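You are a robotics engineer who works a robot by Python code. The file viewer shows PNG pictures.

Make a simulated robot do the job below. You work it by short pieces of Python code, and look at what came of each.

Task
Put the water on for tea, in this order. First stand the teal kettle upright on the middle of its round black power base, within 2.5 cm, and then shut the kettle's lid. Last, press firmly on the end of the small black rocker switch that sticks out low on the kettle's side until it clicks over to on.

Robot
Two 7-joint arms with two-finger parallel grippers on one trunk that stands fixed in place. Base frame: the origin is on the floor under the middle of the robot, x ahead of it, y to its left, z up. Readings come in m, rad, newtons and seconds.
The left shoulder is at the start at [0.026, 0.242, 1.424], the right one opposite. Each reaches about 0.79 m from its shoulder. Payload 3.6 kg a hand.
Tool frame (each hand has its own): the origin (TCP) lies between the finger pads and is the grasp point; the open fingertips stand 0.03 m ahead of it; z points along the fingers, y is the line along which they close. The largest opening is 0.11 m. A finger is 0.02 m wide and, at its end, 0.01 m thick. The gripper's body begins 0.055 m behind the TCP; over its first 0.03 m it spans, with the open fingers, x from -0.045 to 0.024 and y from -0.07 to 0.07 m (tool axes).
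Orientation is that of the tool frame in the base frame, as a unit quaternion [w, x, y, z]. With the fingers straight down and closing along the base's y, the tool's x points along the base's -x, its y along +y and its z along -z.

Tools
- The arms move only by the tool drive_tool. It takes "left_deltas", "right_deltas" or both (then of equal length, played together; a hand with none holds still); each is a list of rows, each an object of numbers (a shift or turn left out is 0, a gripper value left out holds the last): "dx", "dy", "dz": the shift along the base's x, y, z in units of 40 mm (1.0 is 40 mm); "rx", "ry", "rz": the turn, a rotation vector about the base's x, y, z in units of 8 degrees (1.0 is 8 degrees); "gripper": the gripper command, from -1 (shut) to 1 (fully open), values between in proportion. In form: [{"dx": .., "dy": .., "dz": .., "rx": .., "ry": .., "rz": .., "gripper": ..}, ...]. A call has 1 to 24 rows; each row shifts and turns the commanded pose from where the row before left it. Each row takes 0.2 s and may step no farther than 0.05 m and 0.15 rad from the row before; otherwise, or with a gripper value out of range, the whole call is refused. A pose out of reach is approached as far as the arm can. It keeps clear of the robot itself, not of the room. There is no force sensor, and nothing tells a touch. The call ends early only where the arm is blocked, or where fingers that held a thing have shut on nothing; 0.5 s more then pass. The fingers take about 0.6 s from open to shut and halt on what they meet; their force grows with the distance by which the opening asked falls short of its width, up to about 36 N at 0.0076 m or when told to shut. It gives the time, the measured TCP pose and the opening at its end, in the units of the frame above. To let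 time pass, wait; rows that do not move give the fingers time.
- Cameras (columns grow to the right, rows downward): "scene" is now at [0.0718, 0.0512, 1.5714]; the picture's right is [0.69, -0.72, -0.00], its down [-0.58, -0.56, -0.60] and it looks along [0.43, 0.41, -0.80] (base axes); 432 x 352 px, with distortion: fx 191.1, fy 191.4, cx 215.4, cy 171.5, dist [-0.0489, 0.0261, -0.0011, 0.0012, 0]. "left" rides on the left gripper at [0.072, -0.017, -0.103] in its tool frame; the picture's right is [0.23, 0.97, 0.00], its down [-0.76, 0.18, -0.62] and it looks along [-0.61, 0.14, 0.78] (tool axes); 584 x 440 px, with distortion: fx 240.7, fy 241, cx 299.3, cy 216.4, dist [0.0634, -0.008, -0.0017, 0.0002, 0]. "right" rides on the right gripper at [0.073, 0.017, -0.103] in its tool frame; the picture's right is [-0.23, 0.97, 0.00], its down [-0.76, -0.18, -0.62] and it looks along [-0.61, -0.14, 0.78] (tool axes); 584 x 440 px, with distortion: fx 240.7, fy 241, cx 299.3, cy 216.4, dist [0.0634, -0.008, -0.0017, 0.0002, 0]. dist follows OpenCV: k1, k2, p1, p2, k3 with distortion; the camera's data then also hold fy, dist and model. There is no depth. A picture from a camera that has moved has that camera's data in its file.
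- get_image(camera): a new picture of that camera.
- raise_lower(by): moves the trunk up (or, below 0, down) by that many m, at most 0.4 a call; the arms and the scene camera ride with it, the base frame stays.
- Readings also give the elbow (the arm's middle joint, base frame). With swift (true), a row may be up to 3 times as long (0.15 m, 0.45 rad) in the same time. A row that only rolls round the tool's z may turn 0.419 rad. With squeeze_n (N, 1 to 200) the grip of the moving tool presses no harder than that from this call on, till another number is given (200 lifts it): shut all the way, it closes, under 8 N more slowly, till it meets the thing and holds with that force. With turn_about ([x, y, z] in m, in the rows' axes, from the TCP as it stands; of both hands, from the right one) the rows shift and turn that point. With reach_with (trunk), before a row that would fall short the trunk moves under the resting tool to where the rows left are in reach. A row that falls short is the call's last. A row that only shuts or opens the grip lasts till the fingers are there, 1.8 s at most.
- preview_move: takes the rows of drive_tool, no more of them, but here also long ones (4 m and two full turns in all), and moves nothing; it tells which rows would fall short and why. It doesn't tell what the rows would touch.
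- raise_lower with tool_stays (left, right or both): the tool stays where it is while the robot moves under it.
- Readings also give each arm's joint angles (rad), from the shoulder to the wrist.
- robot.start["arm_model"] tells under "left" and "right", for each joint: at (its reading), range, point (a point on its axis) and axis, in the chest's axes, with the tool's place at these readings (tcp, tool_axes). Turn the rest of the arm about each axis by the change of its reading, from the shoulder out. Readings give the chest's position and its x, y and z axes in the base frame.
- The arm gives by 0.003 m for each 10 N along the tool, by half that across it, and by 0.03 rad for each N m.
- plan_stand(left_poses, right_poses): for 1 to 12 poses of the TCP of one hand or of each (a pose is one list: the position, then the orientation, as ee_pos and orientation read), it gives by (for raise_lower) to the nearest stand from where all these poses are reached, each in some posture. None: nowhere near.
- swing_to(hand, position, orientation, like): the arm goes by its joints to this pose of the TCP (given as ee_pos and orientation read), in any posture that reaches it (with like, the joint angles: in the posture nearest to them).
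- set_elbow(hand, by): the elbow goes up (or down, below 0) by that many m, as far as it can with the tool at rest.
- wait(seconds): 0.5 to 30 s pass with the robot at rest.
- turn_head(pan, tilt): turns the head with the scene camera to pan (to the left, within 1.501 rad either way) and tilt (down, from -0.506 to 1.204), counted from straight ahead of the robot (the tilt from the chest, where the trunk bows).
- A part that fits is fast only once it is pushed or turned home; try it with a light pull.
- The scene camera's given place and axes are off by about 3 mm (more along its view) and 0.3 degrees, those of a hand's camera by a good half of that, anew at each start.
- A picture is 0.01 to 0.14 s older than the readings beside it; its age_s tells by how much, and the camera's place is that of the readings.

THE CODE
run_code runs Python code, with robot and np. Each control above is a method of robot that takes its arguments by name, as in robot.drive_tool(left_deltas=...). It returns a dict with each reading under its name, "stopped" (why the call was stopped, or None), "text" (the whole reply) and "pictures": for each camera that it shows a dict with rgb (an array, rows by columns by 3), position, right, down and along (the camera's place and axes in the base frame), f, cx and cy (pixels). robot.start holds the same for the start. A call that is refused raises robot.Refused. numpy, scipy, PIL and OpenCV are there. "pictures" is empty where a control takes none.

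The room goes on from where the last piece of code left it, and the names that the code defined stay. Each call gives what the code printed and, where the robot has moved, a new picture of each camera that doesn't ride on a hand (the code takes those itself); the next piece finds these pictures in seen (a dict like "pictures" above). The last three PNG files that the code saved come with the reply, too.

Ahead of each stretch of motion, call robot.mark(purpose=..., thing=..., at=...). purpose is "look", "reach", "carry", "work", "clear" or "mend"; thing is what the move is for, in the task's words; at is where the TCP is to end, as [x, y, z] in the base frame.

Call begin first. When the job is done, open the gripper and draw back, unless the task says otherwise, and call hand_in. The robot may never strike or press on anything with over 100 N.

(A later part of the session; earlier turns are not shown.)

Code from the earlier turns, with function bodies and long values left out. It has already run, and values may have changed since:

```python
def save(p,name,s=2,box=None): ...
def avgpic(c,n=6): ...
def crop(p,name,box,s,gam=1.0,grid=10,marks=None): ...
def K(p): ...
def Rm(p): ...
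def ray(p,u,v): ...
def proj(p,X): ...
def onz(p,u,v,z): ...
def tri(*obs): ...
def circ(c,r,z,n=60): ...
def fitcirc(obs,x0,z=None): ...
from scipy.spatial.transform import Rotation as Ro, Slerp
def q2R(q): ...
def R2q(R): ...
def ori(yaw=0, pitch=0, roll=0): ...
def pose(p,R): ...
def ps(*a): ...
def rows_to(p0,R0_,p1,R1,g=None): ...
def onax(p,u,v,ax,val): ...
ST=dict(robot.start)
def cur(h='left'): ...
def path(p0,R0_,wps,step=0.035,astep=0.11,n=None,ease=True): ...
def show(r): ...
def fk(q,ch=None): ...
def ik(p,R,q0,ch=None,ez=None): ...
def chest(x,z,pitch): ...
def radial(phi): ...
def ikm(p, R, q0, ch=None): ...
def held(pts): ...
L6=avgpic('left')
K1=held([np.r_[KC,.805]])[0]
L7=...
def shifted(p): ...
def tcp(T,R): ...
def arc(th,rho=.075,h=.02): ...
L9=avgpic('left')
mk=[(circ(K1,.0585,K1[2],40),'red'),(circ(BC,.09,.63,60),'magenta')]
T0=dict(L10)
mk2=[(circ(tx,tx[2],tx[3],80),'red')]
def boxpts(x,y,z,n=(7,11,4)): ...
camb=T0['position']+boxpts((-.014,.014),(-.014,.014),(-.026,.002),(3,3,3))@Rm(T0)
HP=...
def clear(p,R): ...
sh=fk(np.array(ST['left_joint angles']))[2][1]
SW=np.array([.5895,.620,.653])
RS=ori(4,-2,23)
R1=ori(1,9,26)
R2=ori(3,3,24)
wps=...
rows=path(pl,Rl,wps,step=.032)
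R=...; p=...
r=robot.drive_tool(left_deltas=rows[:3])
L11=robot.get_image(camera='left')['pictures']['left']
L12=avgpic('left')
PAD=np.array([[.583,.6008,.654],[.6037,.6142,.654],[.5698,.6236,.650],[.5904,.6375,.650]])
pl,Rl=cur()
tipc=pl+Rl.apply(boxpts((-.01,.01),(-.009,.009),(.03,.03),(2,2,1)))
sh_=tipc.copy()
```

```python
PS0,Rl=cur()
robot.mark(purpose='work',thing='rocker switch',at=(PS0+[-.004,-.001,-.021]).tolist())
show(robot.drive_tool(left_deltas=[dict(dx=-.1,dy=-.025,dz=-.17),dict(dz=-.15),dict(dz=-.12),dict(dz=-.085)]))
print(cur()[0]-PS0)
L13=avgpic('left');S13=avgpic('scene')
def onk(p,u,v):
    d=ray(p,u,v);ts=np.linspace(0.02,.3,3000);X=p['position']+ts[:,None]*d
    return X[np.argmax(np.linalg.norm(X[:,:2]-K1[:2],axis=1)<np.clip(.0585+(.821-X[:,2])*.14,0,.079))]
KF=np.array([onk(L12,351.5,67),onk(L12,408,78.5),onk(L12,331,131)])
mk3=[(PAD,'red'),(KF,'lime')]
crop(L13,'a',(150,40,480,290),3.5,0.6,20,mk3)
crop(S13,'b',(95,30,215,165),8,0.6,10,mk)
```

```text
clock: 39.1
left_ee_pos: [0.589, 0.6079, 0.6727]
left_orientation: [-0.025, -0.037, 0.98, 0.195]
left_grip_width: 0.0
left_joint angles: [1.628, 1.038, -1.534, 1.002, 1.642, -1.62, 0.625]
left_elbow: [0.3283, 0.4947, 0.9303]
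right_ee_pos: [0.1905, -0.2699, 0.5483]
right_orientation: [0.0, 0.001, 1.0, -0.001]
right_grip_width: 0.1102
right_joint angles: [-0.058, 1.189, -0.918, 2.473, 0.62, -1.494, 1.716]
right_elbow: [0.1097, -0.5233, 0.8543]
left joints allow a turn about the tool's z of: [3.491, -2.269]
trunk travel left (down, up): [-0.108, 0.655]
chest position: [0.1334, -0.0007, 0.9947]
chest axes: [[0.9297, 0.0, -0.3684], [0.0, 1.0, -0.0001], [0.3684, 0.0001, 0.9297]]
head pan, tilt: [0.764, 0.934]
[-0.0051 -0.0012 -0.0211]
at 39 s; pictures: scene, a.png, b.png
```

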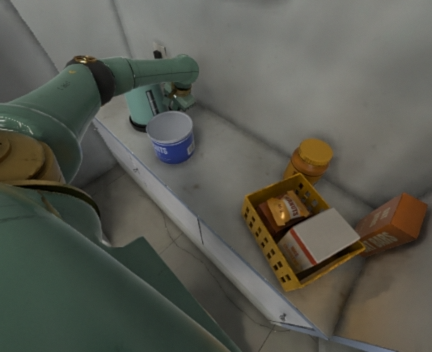

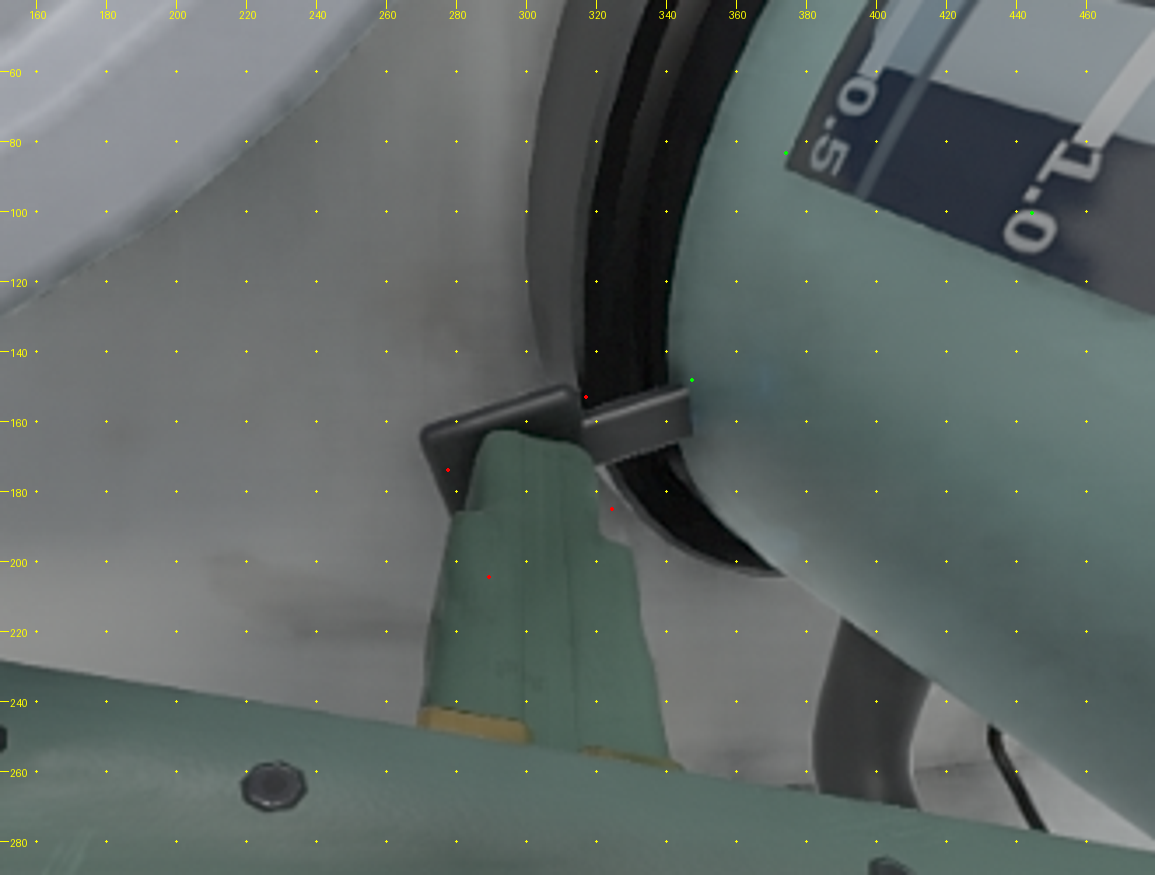

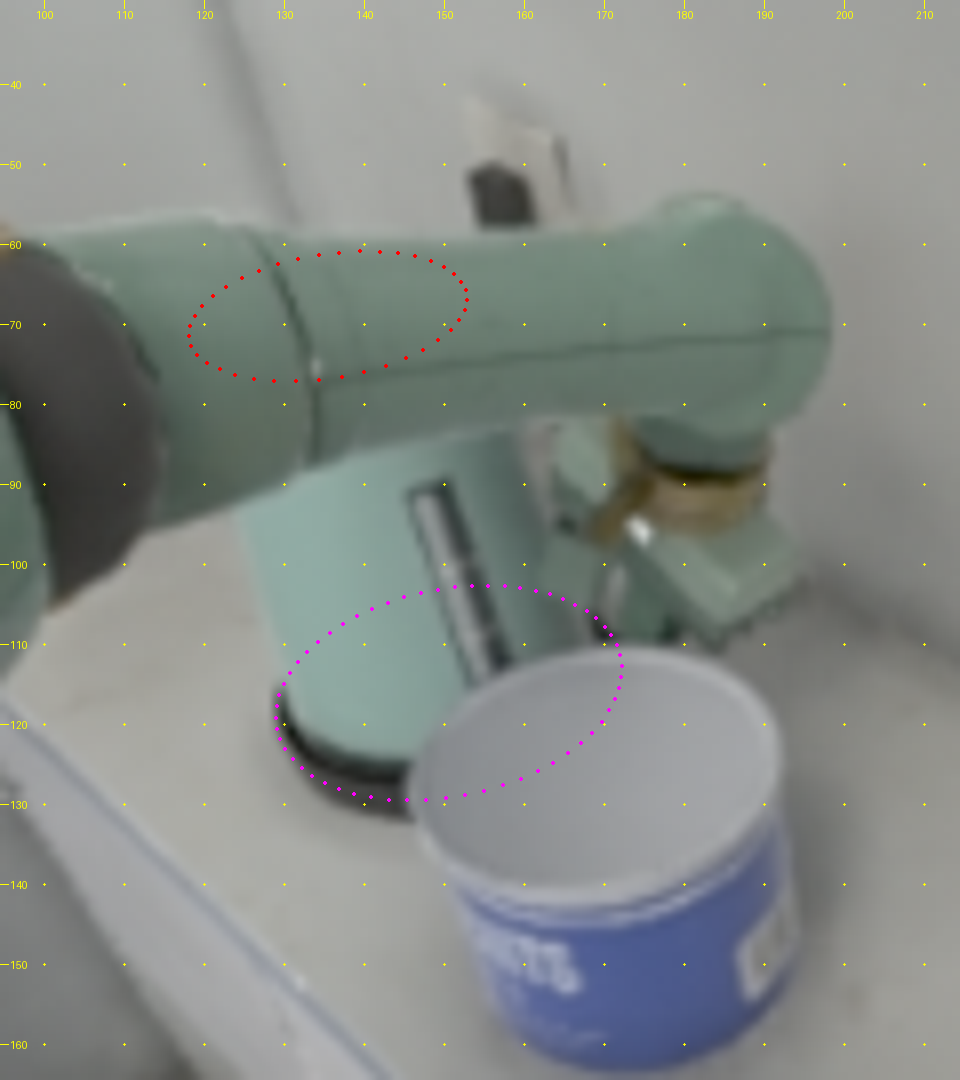

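```python
show(robot.drive_tool(left_deltas=[dict(dz=-.06),dict(dz=-.04)]))
print(cur()[0]-PS0)
L14=avgpic('left');S14=avgpic('scene')
crop(L14,'a',(150,40,480,290),3.5,0.6,20,mk3)
crop(S14,'b',(95,30,215,165),8,0.6,10,mk)
```

```text
clock: 39.7
left_ee_pos: [0.5881, 0.6081, 0.6717]
left_orientation: [-0.025, -0.038, 0.979, 0.197]
left_grip_width: 0.0
left_joint angles: [1.623, 1.037, -1.534, 0.998, 1.637, -1.611, 0.623]
left_elbow: [0.3265, 0.493, 0.9283]
right_ee_pos: [0.1904, -0.2701, 0.5482]
right_orientation: [0.0, 0.001, 1.0, -0.001]
right_grip_width: 0.1102
right_joint angles: [-0.058, 1.189, -0.918, 2.473, 0.62, -1.494, 1.716]
right_elbow: [0.1097, -0.5233, 0.8543]
left joints allow a turn about the tool's z of: [3.491, -2.269]
trunk travel left (down, up): [-0.108, 0.655]
chest position: [0.1321, -0.0006, 0.9948]
chest axes: [[0.9298, 0.0002, -0.368], [-0.0001, 1.0, 0.0002], [0.368, -0.0002, 0.9298]]
head pan, tilt: [0.764, 0.934]
[-0.006  -0.001  -0.0221]
at 40 s; pictures: scene, a.png, b.png
```

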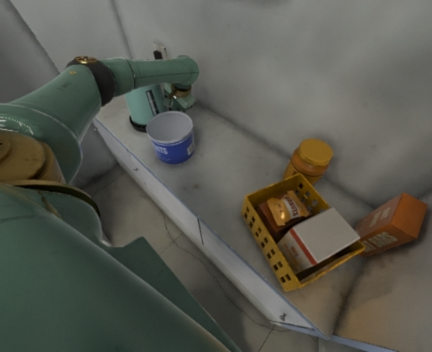

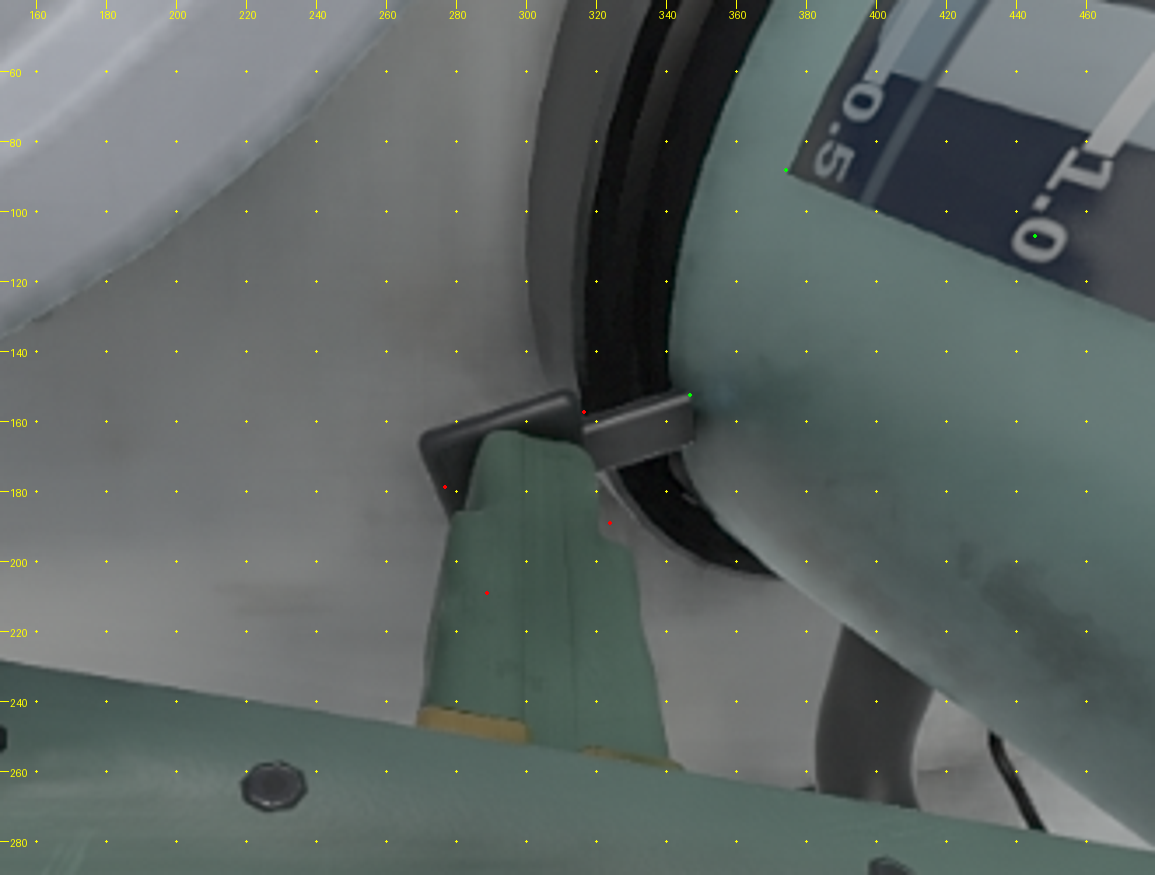

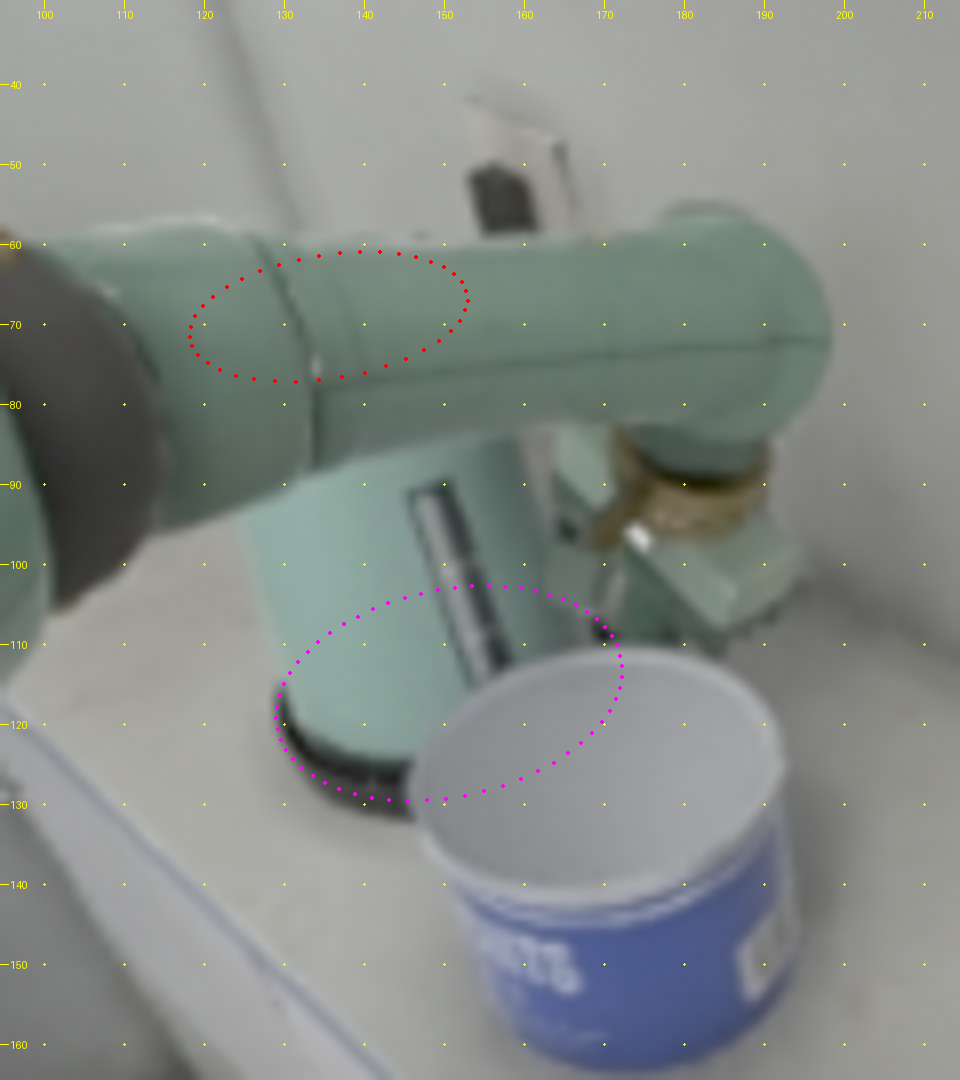

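```python
A=tri((L7,134,35),(L9,146,111),(L6,265,141.5),(L12,262,152));B=tri((L7,154.5,19.3),(L9,166.5,98),(L6,287.5,133),(L12,301.5,133.3));print(A,B)
A=A[0];B=B[0]
er=(A-B)*[1,1,0];er/=np.linalg.norm(er);et=np.cross([0,0,1],er)
def onpl(p,u,v,P=A,n=et):
    d=ray(p,u,v);return p['position']+d*((P-p['position'])@n)/(d@n)
for p,a,b in [(L12,(262,152),(301.5,133.3)),(L13,(269.3,163.7),(312.5,149.5)),(L14,(269,165.3),(313,151))]:
    a=onpl(p,*a);b=onpl(p,*b);print(a,b,np.degrees(np.arctan2((a-b)[2],(a-b)@er)))
crop(L14,'a',(0,0,584,300),2.2,0.8,0)
crop(L12,'b',(0,0,584,300),2.2,0.8,0)
```

```text
(array([0.584 , 0.6004, 0.6518]), [array([-1.2, -1.1]), array([-1. ,  1.3]), array([ 1.1, -0.9]), array([1.5, 1.3])]) (array([0.5699, 0.6235, 0.6497]), [array([-1. , -1.5]), array([-0.3,  0.8]), array([ 0.6, -0.5]), array([0.6, 1.6])])
[0.5842 0.6001 0.6497] [0.5696 0.6239 0.6476] 4.331808130265601
[0.584  0.6005 0.6404] [0.57   0.6233 0.6448] -9.477571963966305
[0.5833 0.6016 0.638 ] [0.5691 0.6248 0.6428] -10.091810716560394
at 40 s; pictures: a.png, b.png
```

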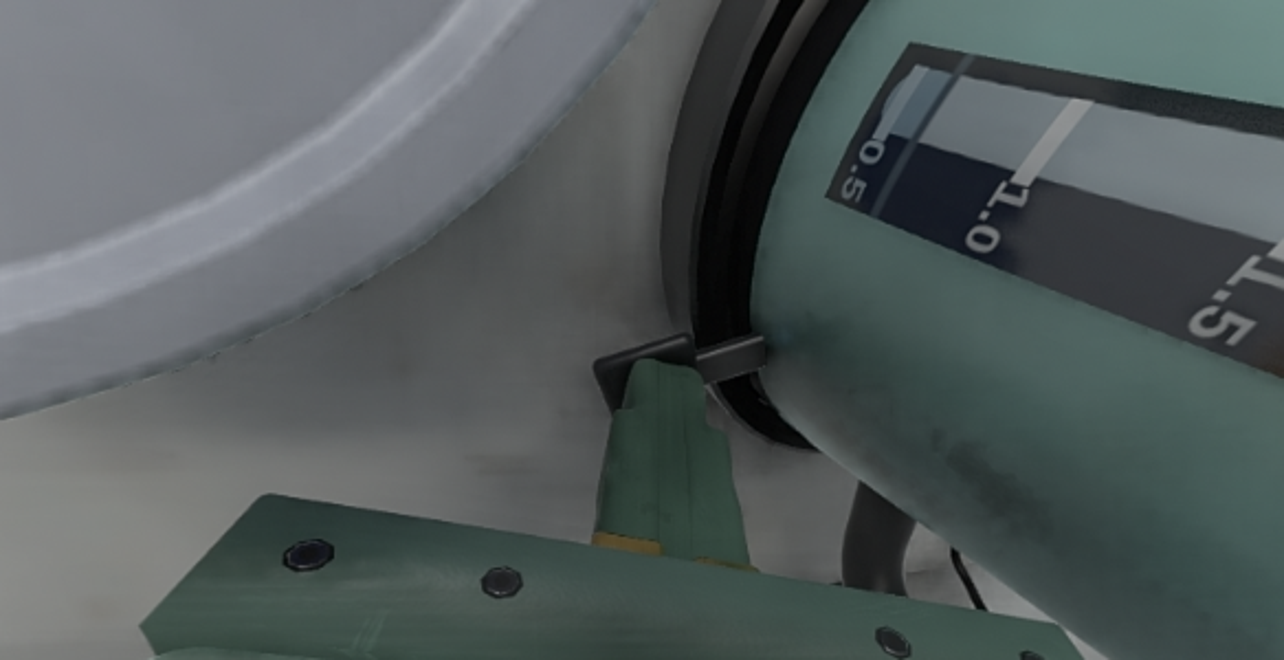

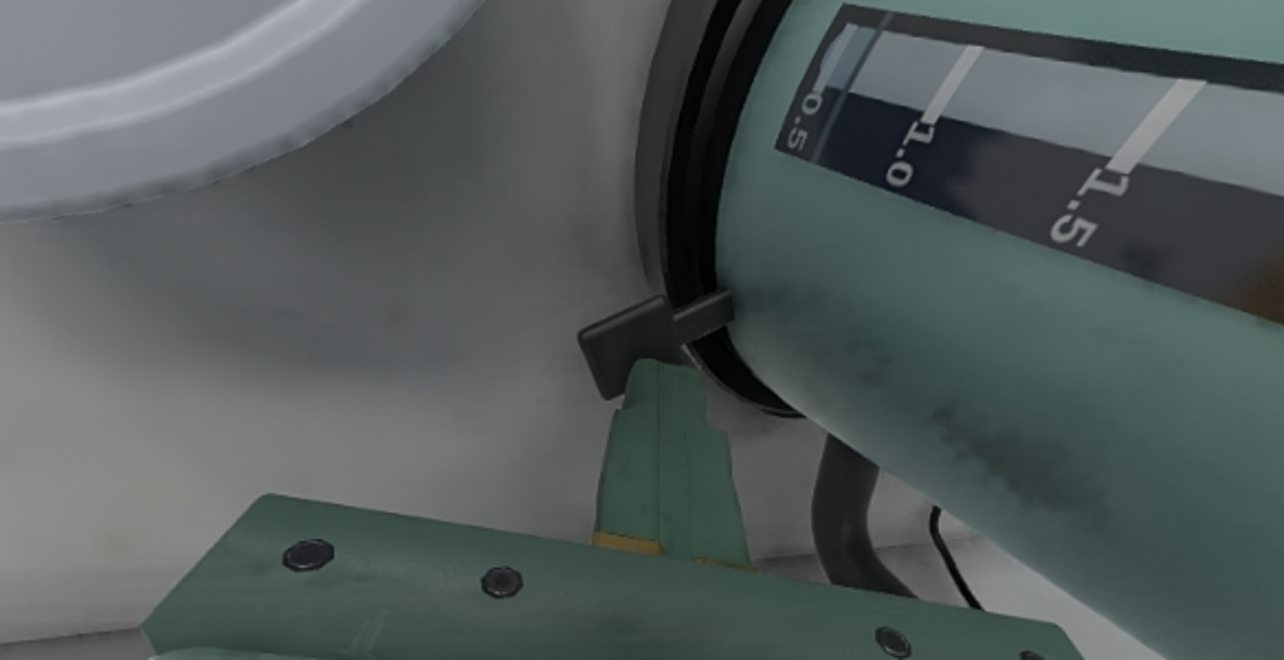

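```python
pl,Rl=cur()
robot.mark(purpose='clear',thing='rocker switch',at=(pl+[0,-.002,.03]).tolist())
show(robot.drive_tool(left_deltas=[dict(dz=.25),dict(dz=.5,dy=-.05)]))
print(cur()[0]-PS0)
L15=avgpic('left')
crop(L15,'a',(150,40,480,290),3.5,0.6,20,mk3)
```

```text
clock: 40.5
left_ee_pos: [0.5886, 0.6043, 0.6988]
left_orientation: [-0.024, -0.038, 0.98, 0.196]
left_grip_width: 0.0
left_joint angles: [1.672, 1.073, -1.517, 1.068, 1.669, -1.705, 0.668]
left_elbow: [0.3196, 0.5045, 0.9384]
right_ee_pos: [0.1905, -0.27, 0.5482]
right_orientation: [0.0, 0.001, 1.0, -0.001]
right_grip_width: 0.1102
right_joint angles: [-0.058, 1.189, -0.918, 2.473, 0.62, -1.494, 1.716]
right_elbow: [0.1097, -0.5233, 0.8543]
left joints allow a turn about the tool's z of: [3.665, -2.269]
trunk travel left (down, up): [-0.108, 0.655]
chest position: [0.1324, -0.0004, 0.9946]
chest axes: [[0.9296, -0.0001, -0.3685], [0.0, 1.0, -0.0001], [0.3685, 0.0001, 0.9296]]
head pan, tilt: [0.764, 0.934]
[-0.0055 -0.0048  0.005 ]
at 40 s; pictures: scene, a.png
```

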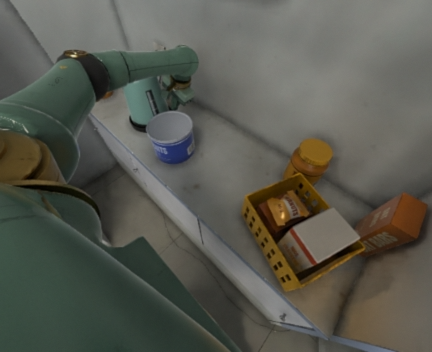

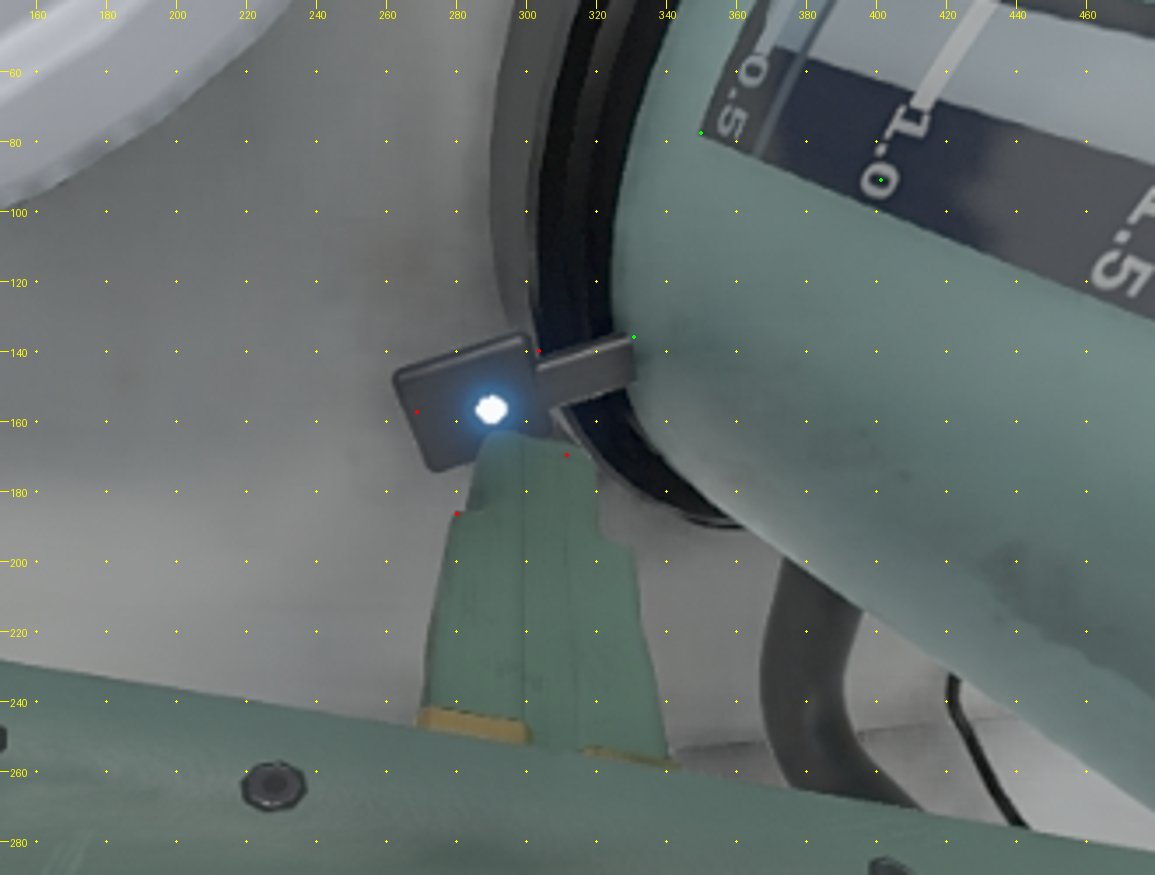

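```python
pl,Rl=cur()
wps=[(np.array([.585,.59,.775]),Rl),(np.array([.555,.565,.85]),ori(3,0,22)),(np.array([.46,.53,.92]),ori(0,4,20),1)]
rows=path(pl,Rl,wps,step=.038)
p,R=pl.copy(),Rl;cl=[]
for w in rows:
    p=p+.04*np.array([w['dx'],w['dy'],w['dz']]);R=Ro.from_rotvec(np.radians(8)*np.array([w['rx'],w['ry'],w['rz']]))*R
    cl.append(clear(p,R).min())
r=robot.preview_move(left_deltas=rows);print(np.array(cl),r['text'])
if 'every row' in r['text'] and min(cl)>.018:
    robot.mark(purpose='clear',thing='teal kettle',at=[.46,.53,.92])
    show(robot.drive_tool(left_deltas=rows))
    L16=avgpic('left');S16=avgpic('scene')
    crop(L16,'a',(0,0,584,290),2.2,0.7,0,mk+mk2)
    crop(S16,'b',(70,10,215,170),6,0.6,0,mk+mk2)
```

```text
[0.0262 0.0335 0.0425 0.0641 0.0829 0.1008 0.1212 0.1425 0.1597 0.168 ] every row is in reach
clock: 43.0
left_ee_pos: [0.4597, 0.5319, 0.9205]
left_orientation: [0.034, 0.007, 0.984, 0.173]
left_grip_width: 0.1096
left_joint angles: [2.145, 1.538, -1.4, 1.939, 2.389, -2.583, 1.328]
left_elbow: [0.1884, 0.5559, 0.998]
right_ee_pos: [0.1904, -0.27, 0.5483]
right_orientation: [0.0, 0.001, 1.0, -0.001]
right_grip_width: 0.1102
right_joint angles: [-0.058, 1.189, -0.918, 2.473, 0.62, -1.494, 1.716]
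right_elbow: [0.1097, -0.5233, 0.8543]
left joints allow a turn about the tool's z of: [4.363, -1.571]
trunk travel left (down, up): [-0.108, 0.655]
chest position: [0.1324, -0.0004, 0.9946]
chest axes: [[0.9297, -0.0001, -0.3684], [0.0, 1.0, -0.0001], [0.3684, 0.0001, 0.9297]]
head pan, tilt: [0.764, 0.934]
at 43 s; pictures: scene, a.png, b.png
```

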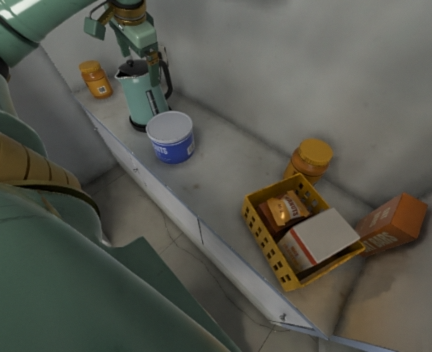

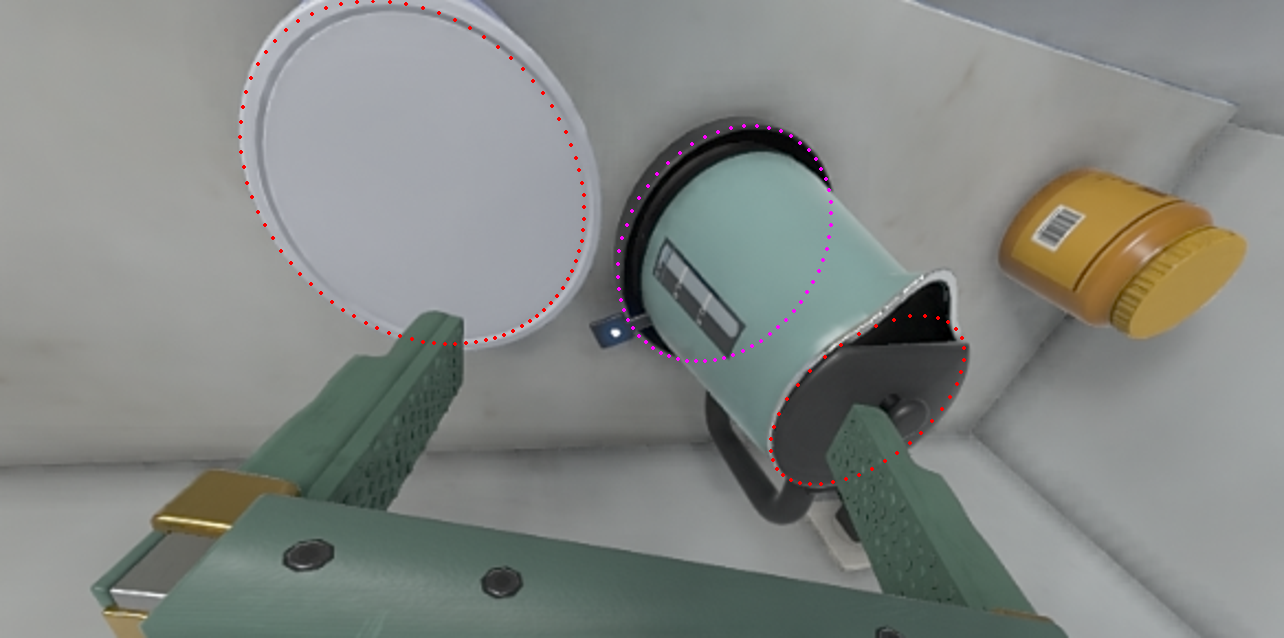

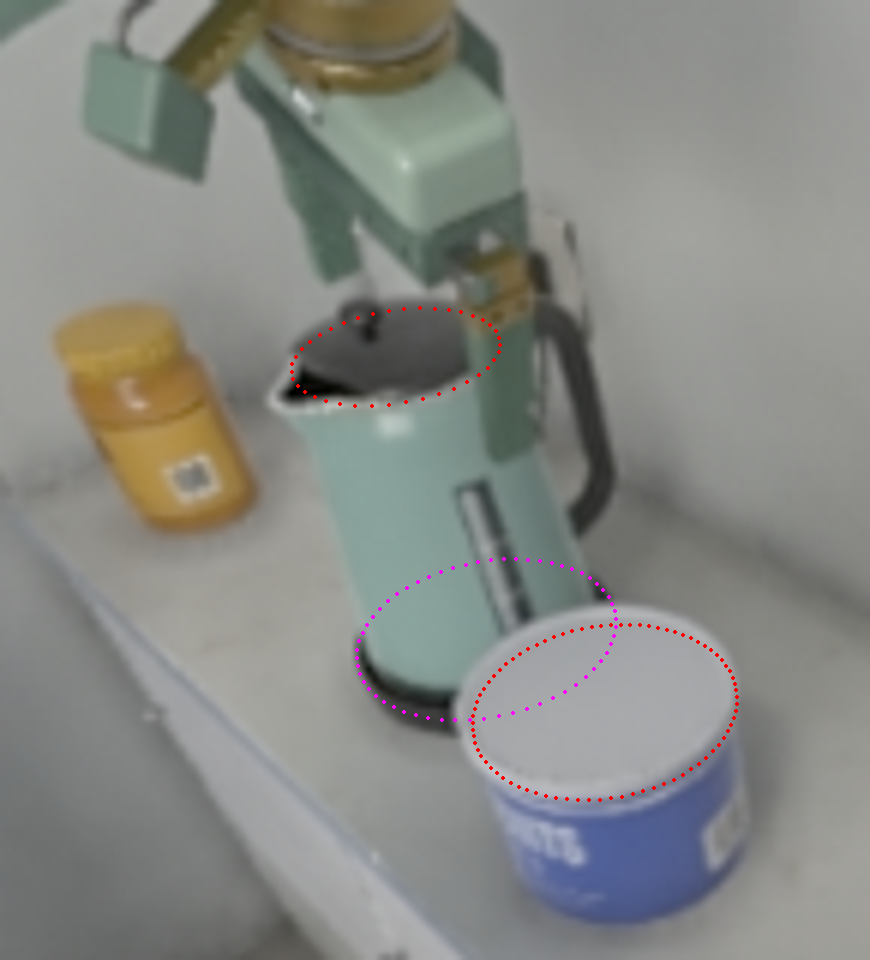

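Request:
hand_in()

```text
Handed in.
```

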